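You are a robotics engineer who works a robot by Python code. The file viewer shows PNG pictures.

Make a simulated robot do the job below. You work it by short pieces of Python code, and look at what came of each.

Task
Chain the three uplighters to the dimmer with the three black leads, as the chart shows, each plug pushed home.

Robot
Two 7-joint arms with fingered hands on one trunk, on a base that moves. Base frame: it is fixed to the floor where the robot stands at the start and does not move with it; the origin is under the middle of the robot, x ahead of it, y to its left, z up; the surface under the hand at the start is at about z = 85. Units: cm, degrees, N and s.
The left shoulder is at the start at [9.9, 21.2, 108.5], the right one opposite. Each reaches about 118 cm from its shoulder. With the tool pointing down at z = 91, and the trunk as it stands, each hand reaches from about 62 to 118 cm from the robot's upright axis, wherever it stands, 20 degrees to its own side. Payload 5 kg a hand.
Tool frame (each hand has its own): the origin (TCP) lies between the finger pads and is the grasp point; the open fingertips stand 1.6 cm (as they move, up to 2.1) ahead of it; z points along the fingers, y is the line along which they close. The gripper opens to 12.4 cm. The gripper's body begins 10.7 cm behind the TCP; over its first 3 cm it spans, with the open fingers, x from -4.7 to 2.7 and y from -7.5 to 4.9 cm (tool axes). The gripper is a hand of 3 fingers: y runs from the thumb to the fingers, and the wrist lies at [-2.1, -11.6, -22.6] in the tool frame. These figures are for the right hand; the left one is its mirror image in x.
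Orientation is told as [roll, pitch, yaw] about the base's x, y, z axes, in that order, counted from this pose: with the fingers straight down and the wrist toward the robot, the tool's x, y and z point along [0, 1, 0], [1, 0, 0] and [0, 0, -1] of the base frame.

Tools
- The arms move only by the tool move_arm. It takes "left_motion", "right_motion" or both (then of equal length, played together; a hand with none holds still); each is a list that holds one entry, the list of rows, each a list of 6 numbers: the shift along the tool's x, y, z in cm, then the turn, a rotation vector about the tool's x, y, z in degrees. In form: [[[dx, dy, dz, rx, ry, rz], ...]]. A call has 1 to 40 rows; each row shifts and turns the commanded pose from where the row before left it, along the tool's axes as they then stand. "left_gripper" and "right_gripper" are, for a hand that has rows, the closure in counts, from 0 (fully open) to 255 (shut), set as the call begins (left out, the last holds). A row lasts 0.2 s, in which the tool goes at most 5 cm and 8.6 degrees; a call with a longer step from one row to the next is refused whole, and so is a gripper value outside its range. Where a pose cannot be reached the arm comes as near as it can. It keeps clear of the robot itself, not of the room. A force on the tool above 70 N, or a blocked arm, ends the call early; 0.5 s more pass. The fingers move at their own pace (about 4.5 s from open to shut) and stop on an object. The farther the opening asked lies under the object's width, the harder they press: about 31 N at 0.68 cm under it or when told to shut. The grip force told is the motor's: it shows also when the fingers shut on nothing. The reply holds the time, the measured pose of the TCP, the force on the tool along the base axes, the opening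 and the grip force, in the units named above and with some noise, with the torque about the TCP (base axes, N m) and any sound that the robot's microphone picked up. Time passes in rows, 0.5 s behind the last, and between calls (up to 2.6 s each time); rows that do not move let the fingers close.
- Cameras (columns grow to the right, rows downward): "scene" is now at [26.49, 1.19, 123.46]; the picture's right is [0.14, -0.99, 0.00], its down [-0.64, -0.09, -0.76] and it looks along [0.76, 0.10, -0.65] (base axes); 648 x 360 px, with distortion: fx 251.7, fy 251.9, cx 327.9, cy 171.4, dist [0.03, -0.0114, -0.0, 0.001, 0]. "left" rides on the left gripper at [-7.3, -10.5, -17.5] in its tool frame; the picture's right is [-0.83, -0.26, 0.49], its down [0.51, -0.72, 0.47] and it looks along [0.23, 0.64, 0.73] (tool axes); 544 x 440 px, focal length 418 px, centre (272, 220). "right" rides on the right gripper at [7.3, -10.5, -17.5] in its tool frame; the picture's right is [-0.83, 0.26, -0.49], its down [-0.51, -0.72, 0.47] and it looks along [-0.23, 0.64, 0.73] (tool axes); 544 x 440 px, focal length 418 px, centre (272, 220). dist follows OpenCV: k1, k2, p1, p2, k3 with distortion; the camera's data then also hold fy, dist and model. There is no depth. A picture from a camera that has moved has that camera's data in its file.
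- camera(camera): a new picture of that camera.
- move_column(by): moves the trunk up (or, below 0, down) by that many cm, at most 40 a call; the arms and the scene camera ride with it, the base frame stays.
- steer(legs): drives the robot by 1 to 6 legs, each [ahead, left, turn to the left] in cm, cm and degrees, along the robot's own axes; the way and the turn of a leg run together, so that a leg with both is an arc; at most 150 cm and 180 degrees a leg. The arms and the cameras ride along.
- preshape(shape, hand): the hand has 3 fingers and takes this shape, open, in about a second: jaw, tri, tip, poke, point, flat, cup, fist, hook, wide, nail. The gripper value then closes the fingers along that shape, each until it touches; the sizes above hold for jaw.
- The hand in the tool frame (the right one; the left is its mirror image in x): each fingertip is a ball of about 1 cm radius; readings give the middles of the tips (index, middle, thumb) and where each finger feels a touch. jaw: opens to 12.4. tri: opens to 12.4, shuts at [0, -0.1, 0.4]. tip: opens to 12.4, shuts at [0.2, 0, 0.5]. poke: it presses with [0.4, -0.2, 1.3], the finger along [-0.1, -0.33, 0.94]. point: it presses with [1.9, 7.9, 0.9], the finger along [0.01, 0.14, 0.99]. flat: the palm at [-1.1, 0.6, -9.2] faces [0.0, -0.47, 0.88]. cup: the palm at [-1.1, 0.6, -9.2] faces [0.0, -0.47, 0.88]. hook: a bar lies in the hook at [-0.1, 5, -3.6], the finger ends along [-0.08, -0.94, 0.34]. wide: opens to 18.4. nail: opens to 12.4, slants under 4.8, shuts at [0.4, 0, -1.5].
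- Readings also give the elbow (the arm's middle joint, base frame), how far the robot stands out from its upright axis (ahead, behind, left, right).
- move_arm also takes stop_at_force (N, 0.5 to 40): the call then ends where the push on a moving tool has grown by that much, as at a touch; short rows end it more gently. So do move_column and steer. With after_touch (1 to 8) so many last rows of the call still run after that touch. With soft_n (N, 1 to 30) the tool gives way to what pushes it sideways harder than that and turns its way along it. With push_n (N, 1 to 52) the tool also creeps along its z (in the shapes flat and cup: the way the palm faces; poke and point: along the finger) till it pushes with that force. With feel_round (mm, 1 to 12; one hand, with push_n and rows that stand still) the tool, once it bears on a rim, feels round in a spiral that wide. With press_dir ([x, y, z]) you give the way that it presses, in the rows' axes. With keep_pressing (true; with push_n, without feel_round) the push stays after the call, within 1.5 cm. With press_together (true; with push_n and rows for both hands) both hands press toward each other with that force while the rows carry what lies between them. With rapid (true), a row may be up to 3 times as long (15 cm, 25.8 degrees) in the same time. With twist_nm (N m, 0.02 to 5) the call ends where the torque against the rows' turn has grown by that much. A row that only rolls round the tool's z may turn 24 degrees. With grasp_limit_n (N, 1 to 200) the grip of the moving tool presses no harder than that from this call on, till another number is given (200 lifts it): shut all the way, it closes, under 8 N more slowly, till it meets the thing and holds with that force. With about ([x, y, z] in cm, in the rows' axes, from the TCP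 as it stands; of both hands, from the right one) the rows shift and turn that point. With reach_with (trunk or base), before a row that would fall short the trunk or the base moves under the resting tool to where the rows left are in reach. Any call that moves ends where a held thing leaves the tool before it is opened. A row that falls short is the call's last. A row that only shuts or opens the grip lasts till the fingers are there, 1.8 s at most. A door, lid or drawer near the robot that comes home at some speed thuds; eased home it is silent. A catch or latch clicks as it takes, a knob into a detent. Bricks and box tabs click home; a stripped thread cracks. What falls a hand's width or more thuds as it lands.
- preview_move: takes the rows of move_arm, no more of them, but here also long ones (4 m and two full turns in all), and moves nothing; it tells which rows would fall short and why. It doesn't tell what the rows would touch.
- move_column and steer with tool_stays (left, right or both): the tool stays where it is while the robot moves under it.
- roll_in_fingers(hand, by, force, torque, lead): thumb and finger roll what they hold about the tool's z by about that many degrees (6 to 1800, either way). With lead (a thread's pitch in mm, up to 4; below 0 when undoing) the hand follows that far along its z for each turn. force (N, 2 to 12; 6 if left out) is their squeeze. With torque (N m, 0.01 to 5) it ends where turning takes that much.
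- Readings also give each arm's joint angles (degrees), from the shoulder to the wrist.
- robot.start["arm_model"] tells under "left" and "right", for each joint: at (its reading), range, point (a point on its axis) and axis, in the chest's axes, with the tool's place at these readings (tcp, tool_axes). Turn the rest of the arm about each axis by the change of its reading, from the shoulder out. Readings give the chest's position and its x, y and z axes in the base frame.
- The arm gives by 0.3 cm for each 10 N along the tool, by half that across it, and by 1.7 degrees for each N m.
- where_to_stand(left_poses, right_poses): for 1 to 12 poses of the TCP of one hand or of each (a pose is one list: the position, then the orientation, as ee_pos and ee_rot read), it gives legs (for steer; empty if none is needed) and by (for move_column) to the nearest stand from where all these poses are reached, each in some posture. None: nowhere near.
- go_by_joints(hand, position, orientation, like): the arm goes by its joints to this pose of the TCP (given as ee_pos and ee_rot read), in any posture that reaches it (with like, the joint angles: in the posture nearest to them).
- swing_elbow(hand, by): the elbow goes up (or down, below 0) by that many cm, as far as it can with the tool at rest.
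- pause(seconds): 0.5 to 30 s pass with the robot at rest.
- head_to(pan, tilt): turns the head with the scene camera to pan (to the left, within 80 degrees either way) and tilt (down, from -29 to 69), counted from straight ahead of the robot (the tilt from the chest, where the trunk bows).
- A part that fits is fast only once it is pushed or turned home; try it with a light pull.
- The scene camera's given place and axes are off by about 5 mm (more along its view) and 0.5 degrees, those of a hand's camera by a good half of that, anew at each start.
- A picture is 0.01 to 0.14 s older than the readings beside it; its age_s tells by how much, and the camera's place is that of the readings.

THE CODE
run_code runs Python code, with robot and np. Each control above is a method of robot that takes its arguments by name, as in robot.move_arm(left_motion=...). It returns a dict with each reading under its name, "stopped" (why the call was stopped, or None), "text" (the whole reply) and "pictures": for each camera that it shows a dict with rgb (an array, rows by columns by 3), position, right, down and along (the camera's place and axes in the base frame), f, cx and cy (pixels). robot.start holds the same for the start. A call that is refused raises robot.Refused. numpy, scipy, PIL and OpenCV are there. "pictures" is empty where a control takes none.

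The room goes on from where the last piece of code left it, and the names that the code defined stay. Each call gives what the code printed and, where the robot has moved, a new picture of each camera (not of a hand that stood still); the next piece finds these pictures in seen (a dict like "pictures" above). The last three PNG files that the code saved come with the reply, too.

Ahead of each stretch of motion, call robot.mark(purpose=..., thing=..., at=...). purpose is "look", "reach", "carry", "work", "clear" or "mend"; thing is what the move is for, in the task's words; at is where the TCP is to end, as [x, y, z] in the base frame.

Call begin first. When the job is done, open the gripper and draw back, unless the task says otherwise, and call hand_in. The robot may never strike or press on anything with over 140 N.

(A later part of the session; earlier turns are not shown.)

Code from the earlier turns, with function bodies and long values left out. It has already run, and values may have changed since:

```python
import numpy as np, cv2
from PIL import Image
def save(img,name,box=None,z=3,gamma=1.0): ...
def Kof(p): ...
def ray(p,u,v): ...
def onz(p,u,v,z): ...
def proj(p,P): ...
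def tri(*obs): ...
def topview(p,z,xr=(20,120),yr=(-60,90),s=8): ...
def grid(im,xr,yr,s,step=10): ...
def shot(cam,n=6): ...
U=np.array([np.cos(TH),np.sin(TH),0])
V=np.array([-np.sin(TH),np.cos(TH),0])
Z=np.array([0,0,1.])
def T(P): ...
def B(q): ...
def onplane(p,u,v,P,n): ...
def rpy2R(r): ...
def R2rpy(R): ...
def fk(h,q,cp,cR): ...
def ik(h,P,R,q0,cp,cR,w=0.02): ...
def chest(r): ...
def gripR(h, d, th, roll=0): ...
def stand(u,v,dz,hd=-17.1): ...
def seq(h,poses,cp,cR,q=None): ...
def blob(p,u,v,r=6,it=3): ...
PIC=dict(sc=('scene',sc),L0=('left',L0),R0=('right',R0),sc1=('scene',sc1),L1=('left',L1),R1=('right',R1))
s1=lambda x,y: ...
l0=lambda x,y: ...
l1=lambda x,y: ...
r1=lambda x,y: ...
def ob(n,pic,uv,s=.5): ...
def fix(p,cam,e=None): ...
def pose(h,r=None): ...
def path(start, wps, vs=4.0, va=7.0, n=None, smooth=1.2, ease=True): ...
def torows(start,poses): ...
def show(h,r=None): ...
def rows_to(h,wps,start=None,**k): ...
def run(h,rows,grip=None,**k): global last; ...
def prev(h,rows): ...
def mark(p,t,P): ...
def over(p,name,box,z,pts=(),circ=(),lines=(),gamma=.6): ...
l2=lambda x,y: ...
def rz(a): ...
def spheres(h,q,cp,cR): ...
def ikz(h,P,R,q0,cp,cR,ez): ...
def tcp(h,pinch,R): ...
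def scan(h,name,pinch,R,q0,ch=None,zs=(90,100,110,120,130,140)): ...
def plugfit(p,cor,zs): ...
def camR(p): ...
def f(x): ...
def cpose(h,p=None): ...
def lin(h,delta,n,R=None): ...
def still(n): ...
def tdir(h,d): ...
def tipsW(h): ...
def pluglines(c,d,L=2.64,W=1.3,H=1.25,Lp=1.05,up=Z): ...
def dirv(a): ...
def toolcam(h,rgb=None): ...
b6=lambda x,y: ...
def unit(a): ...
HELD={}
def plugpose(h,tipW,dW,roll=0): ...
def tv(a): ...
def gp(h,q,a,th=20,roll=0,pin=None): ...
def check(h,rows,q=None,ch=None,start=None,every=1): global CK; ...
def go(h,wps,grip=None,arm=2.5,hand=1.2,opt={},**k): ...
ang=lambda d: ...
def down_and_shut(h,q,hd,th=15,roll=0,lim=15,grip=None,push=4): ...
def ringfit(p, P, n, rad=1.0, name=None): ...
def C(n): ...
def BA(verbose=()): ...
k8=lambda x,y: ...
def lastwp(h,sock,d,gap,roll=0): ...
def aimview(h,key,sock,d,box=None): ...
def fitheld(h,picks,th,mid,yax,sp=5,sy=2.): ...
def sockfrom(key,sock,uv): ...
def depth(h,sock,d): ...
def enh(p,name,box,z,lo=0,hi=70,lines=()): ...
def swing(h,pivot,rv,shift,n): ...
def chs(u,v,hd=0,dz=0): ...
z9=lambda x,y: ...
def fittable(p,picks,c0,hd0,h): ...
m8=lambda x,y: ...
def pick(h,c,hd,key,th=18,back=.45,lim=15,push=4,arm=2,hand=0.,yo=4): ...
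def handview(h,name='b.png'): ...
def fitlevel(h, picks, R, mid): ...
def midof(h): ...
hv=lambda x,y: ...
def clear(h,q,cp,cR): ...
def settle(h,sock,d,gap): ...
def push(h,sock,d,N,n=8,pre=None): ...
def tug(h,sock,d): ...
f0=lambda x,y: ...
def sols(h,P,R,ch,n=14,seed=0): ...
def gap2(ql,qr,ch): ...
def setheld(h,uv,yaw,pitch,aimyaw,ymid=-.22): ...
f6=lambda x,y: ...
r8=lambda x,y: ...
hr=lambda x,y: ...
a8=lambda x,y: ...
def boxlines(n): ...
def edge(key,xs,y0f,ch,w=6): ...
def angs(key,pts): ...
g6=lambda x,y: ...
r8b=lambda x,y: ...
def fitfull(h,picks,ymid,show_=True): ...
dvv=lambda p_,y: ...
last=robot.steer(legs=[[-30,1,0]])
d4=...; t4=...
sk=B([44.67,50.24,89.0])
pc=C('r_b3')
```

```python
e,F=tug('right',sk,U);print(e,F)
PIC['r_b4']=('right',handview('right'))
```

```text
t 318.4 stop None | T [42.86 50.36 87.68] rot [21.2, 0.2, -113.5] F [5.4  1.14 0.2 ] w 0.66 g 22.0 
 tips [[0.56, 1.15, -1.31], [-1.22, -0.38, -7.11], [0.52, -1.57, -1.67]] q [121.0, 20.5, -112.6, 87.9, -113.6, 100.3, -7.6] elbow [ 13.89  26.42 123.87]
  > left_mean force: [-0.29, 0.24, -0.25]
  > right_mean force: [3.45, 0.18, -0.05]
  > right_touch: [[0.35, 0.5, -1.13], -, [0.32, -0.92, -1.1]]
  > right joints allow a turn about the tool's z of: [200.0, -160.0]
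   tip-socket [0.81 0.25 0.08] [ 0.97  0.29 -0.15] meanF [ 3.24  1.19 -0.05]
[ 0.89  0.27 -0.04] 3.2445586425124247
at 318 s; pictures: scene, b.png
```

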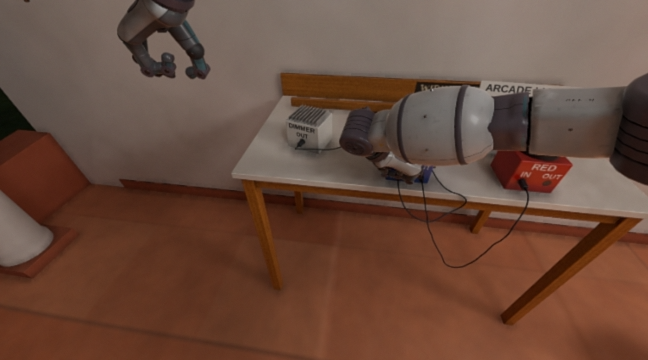

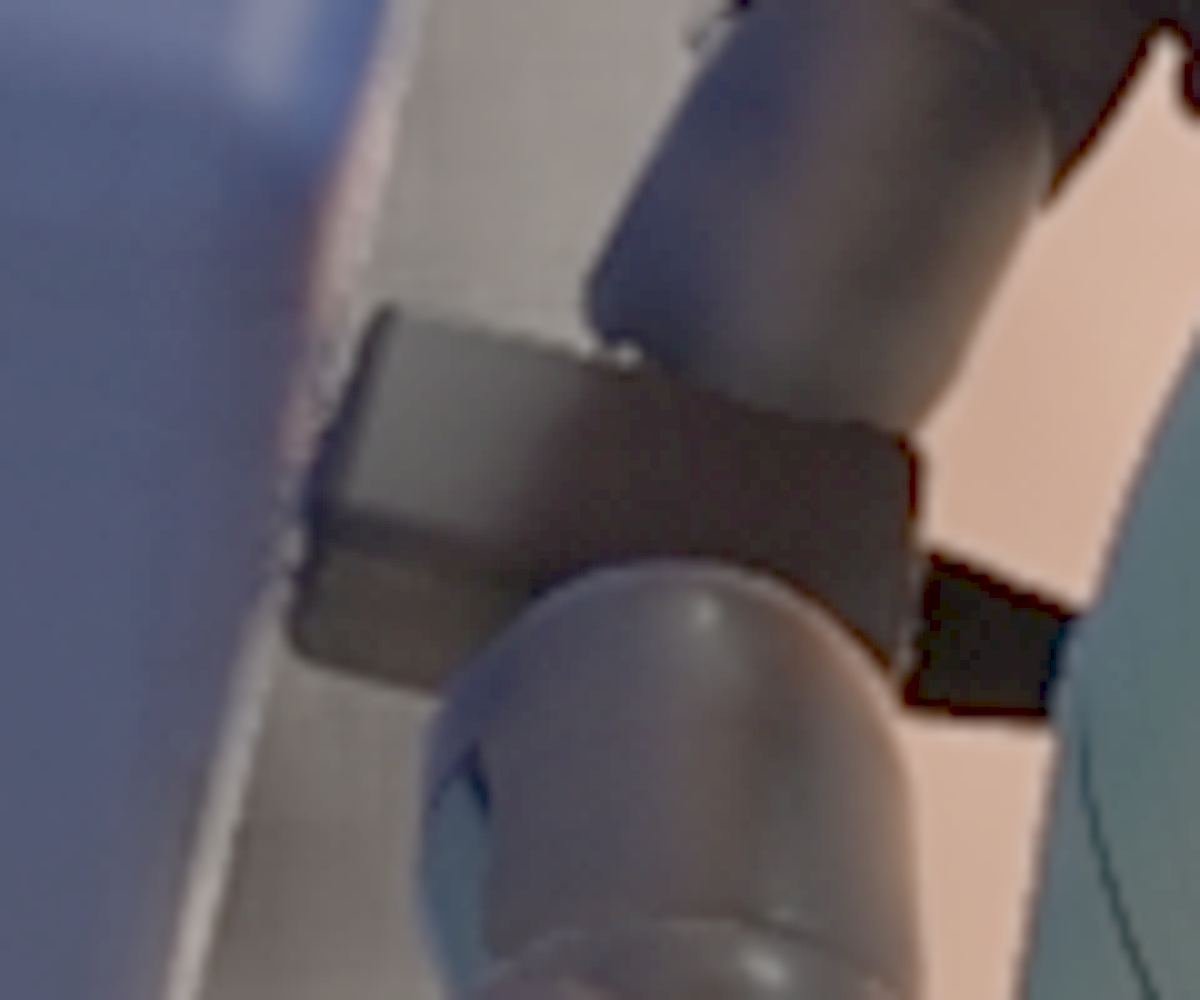

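```python
P,R=pose('right')
wps=[(P-U*1.5+Z*5,R),(P-U*3+Z*17,R),gp('right',[35,44,122],8,21)]
rows=still(3)+rows_to('right',wps);qe=check('right',rows)
x=robot.preview_move(right_motion=[rows])['text'];print(x,gap2(np.array(last['left_joint angles']),qe,chest(last)))
assert 'every row' in x and CK[0]>2.5 and CK[1]>.5
mark('clear','third black lead',wps[-1][0])
run('right',rows,208)
PIC['sF']=('scene',shot('scene',10));over(C('sF'),'a.png',(270,70,590,280),4.5,gamma=.7,lines=boxlines('red')+boxlines('blue')+boxlines('yellow'))
over(C('sF'),'c.png',(270,70,590,280),4.5,gamma=.7)
PIC['rF']=('right',shot('right',8));over(C('rF'),'b.png',(0,100,400,440),3.5,gamma=.6)
```

```text
check 15 (9.9, 'w7', 'blue', 0) (1.2, 'hand0', 'blue', 0) err 0.01 [ 145.   37. -102.  108. -104.  111.  -29.] [  4.  14. 141.]
every row is in reach
right fingertips at the last pose, as now bent (base frame): [[46.2, 30.5, 122.0], [42.7, 32.6, 126.7], [46.5, 33.3, 122.2]] (21.7, 'wrist', 'wrist')
t 323.1 stop None | T [ 35.08  44.08 120.42] rot [20.9, 0.0, -99.1] F [-0.75  0.4   0.  ] w 2.38 g 0.0 
 tips [[0.52, 2.11, -1.45], [-1.34, -0.39, -5.7], [0.33, -2.31, -1.61]] q [154.2, 34.8, -113.3, 107.9, -97.8, 103.1, -27.5] elbow [  2.23  15.26 146.15]
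  > right joints allow a turn about the tool's z of: [220.0, -130.0]
at 323 s; pictures: scene, right, a.png, c.png, b.png
```

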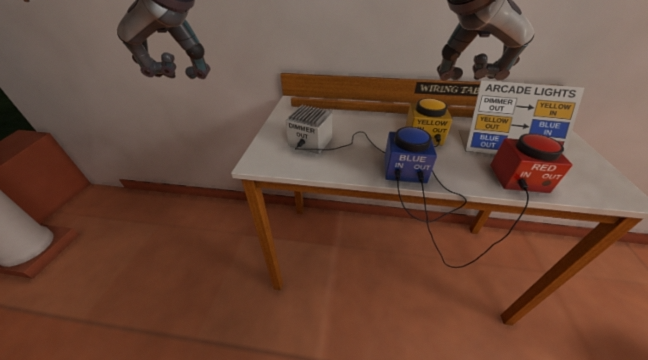

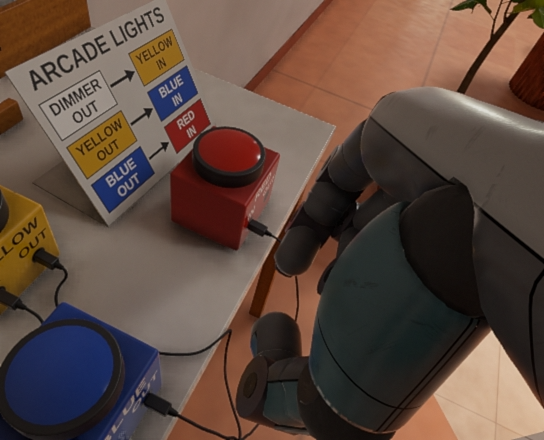

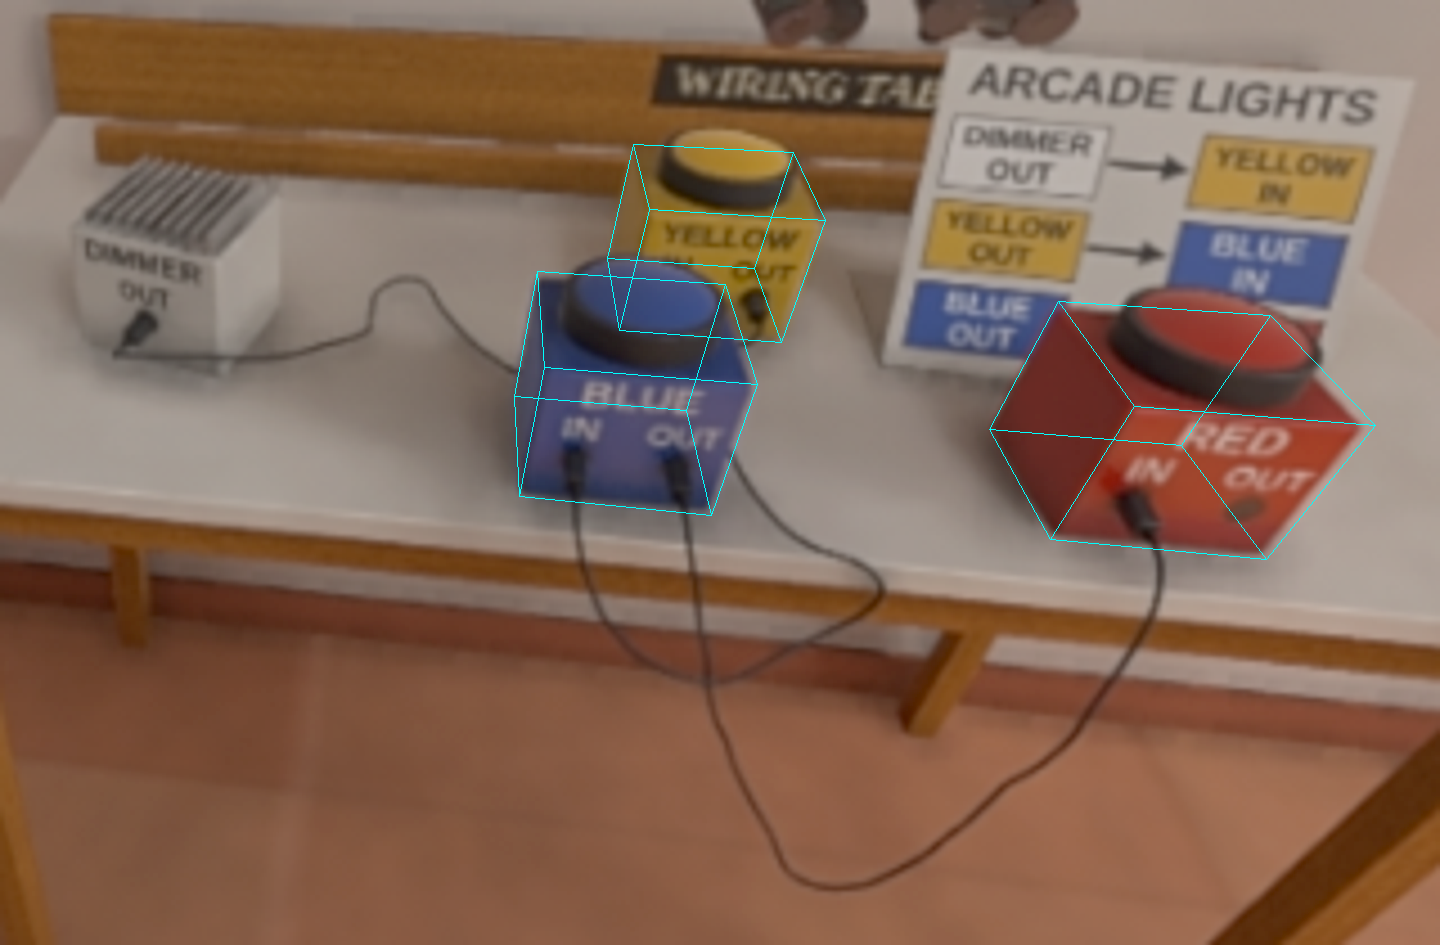

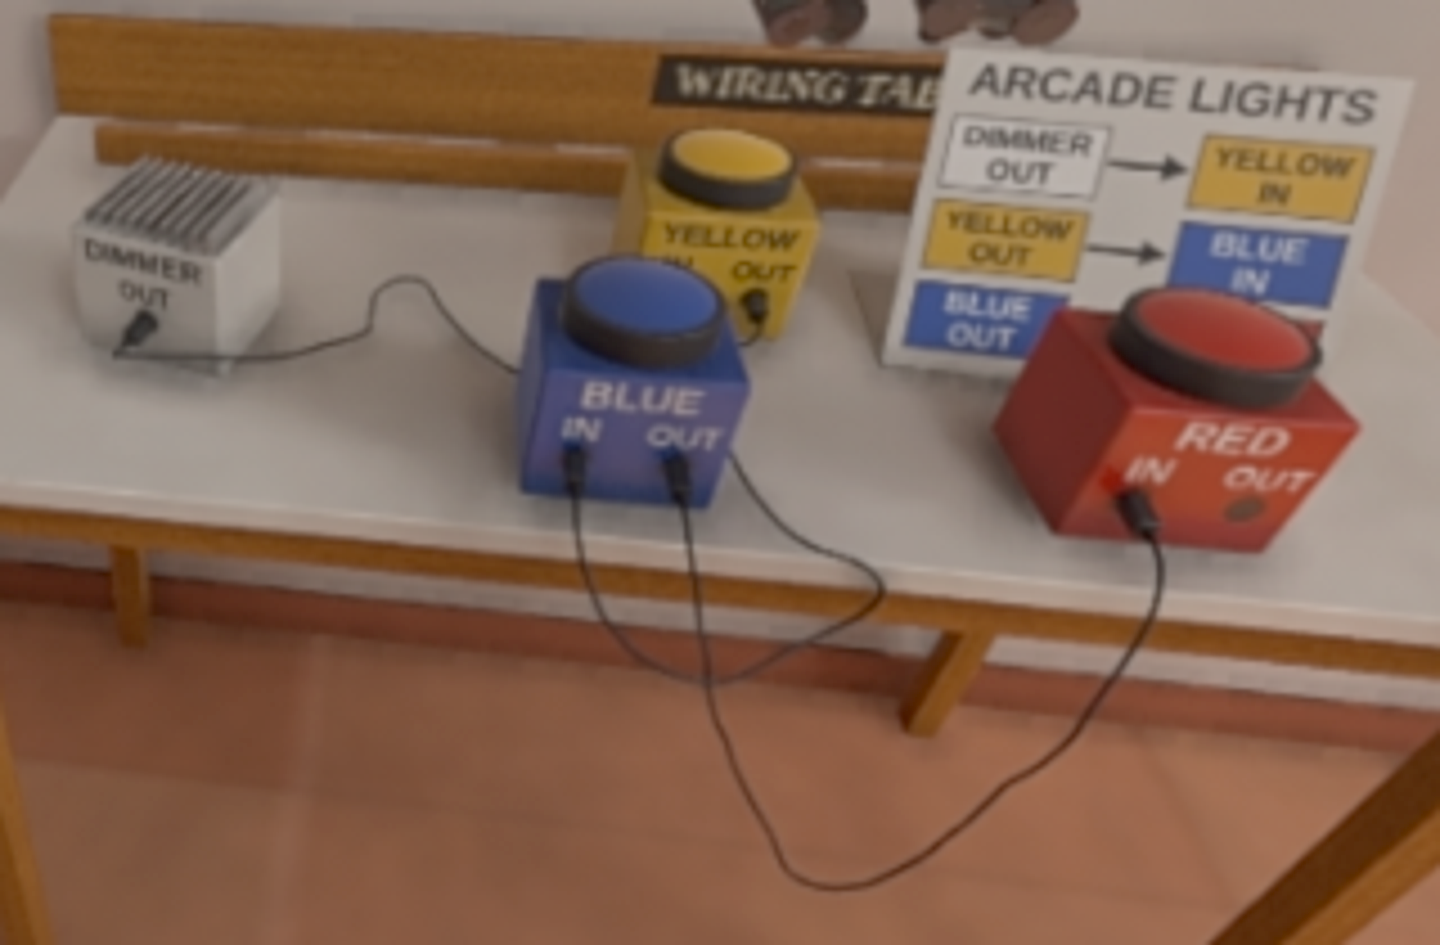

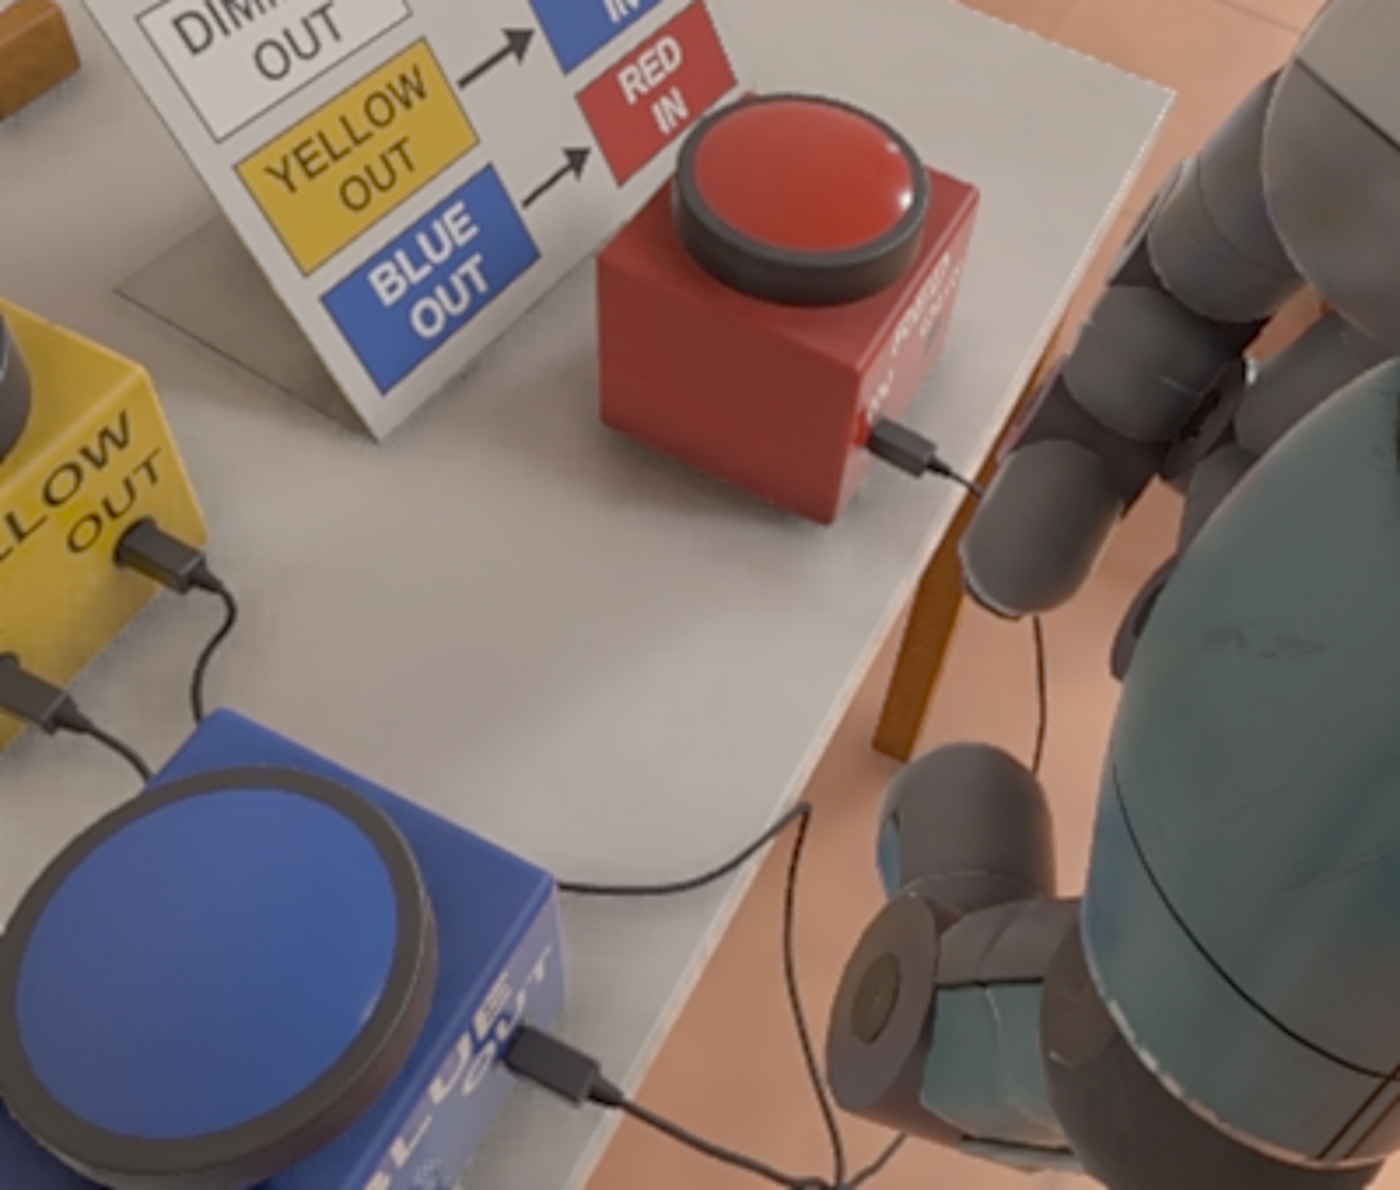

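```python
pc=C('rF');ims=[]
for bx in((24,240,72,282),(0,280,48,322),(238,210,286,252),(134,384,182,426)):
    over(pc,'t.png',bx,12,gamma=.5);ims.append(np.array(Image.open('t.png')))
Image.fromarray(np.concatenate([np.concatenate(ims[:2],1),np.concatenate(ims[2:],1)],0)).save('a.png')
g=lambda x,y:(x/3.5,100+y/3.5)
for n,uv,f in(('Yout',(207,558),67.08),('Yin',(72,693),67.08),('Rin',(939,447),45.4),('Bout',(602,1066),44.68)):print(n,round(f-T(onz(pc,*g(*uv),89.57))[0],2))
```

```text
Yout 2.82
Yin 2.74
Rin 2.84
Bout 2.73
at 323 s; pictures: t.png, a.png
```

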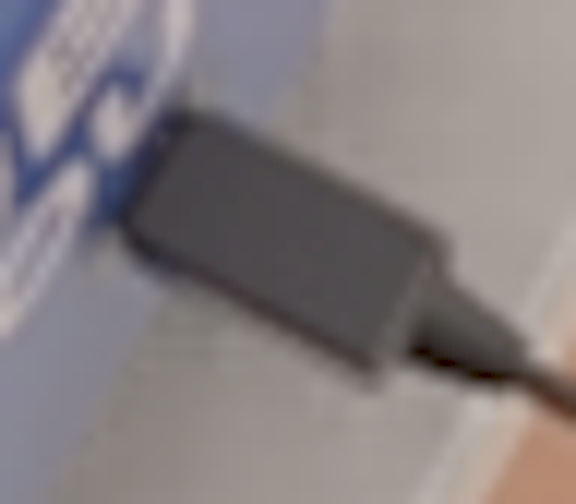

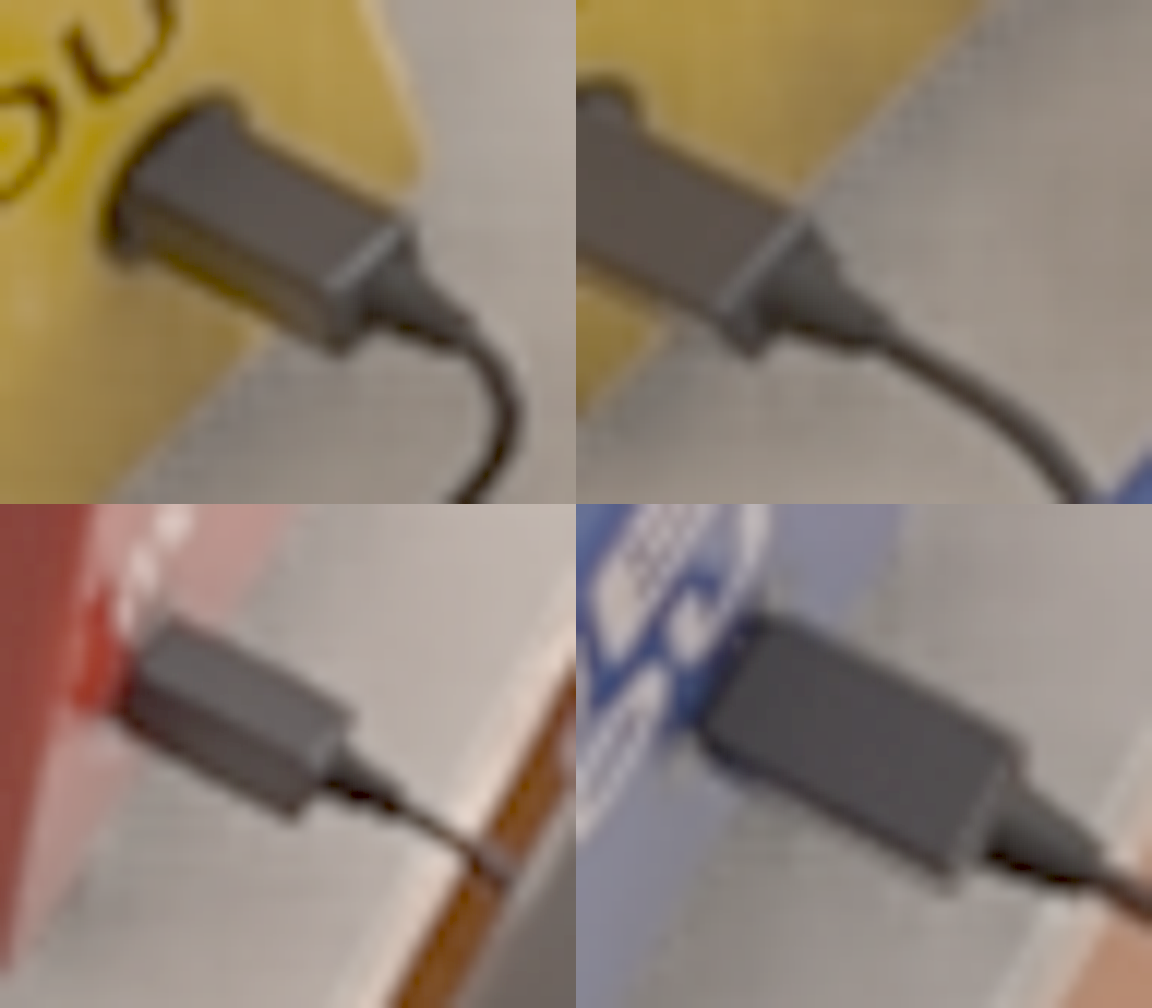

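Request:
hand_in()

```text
Handed in.
```

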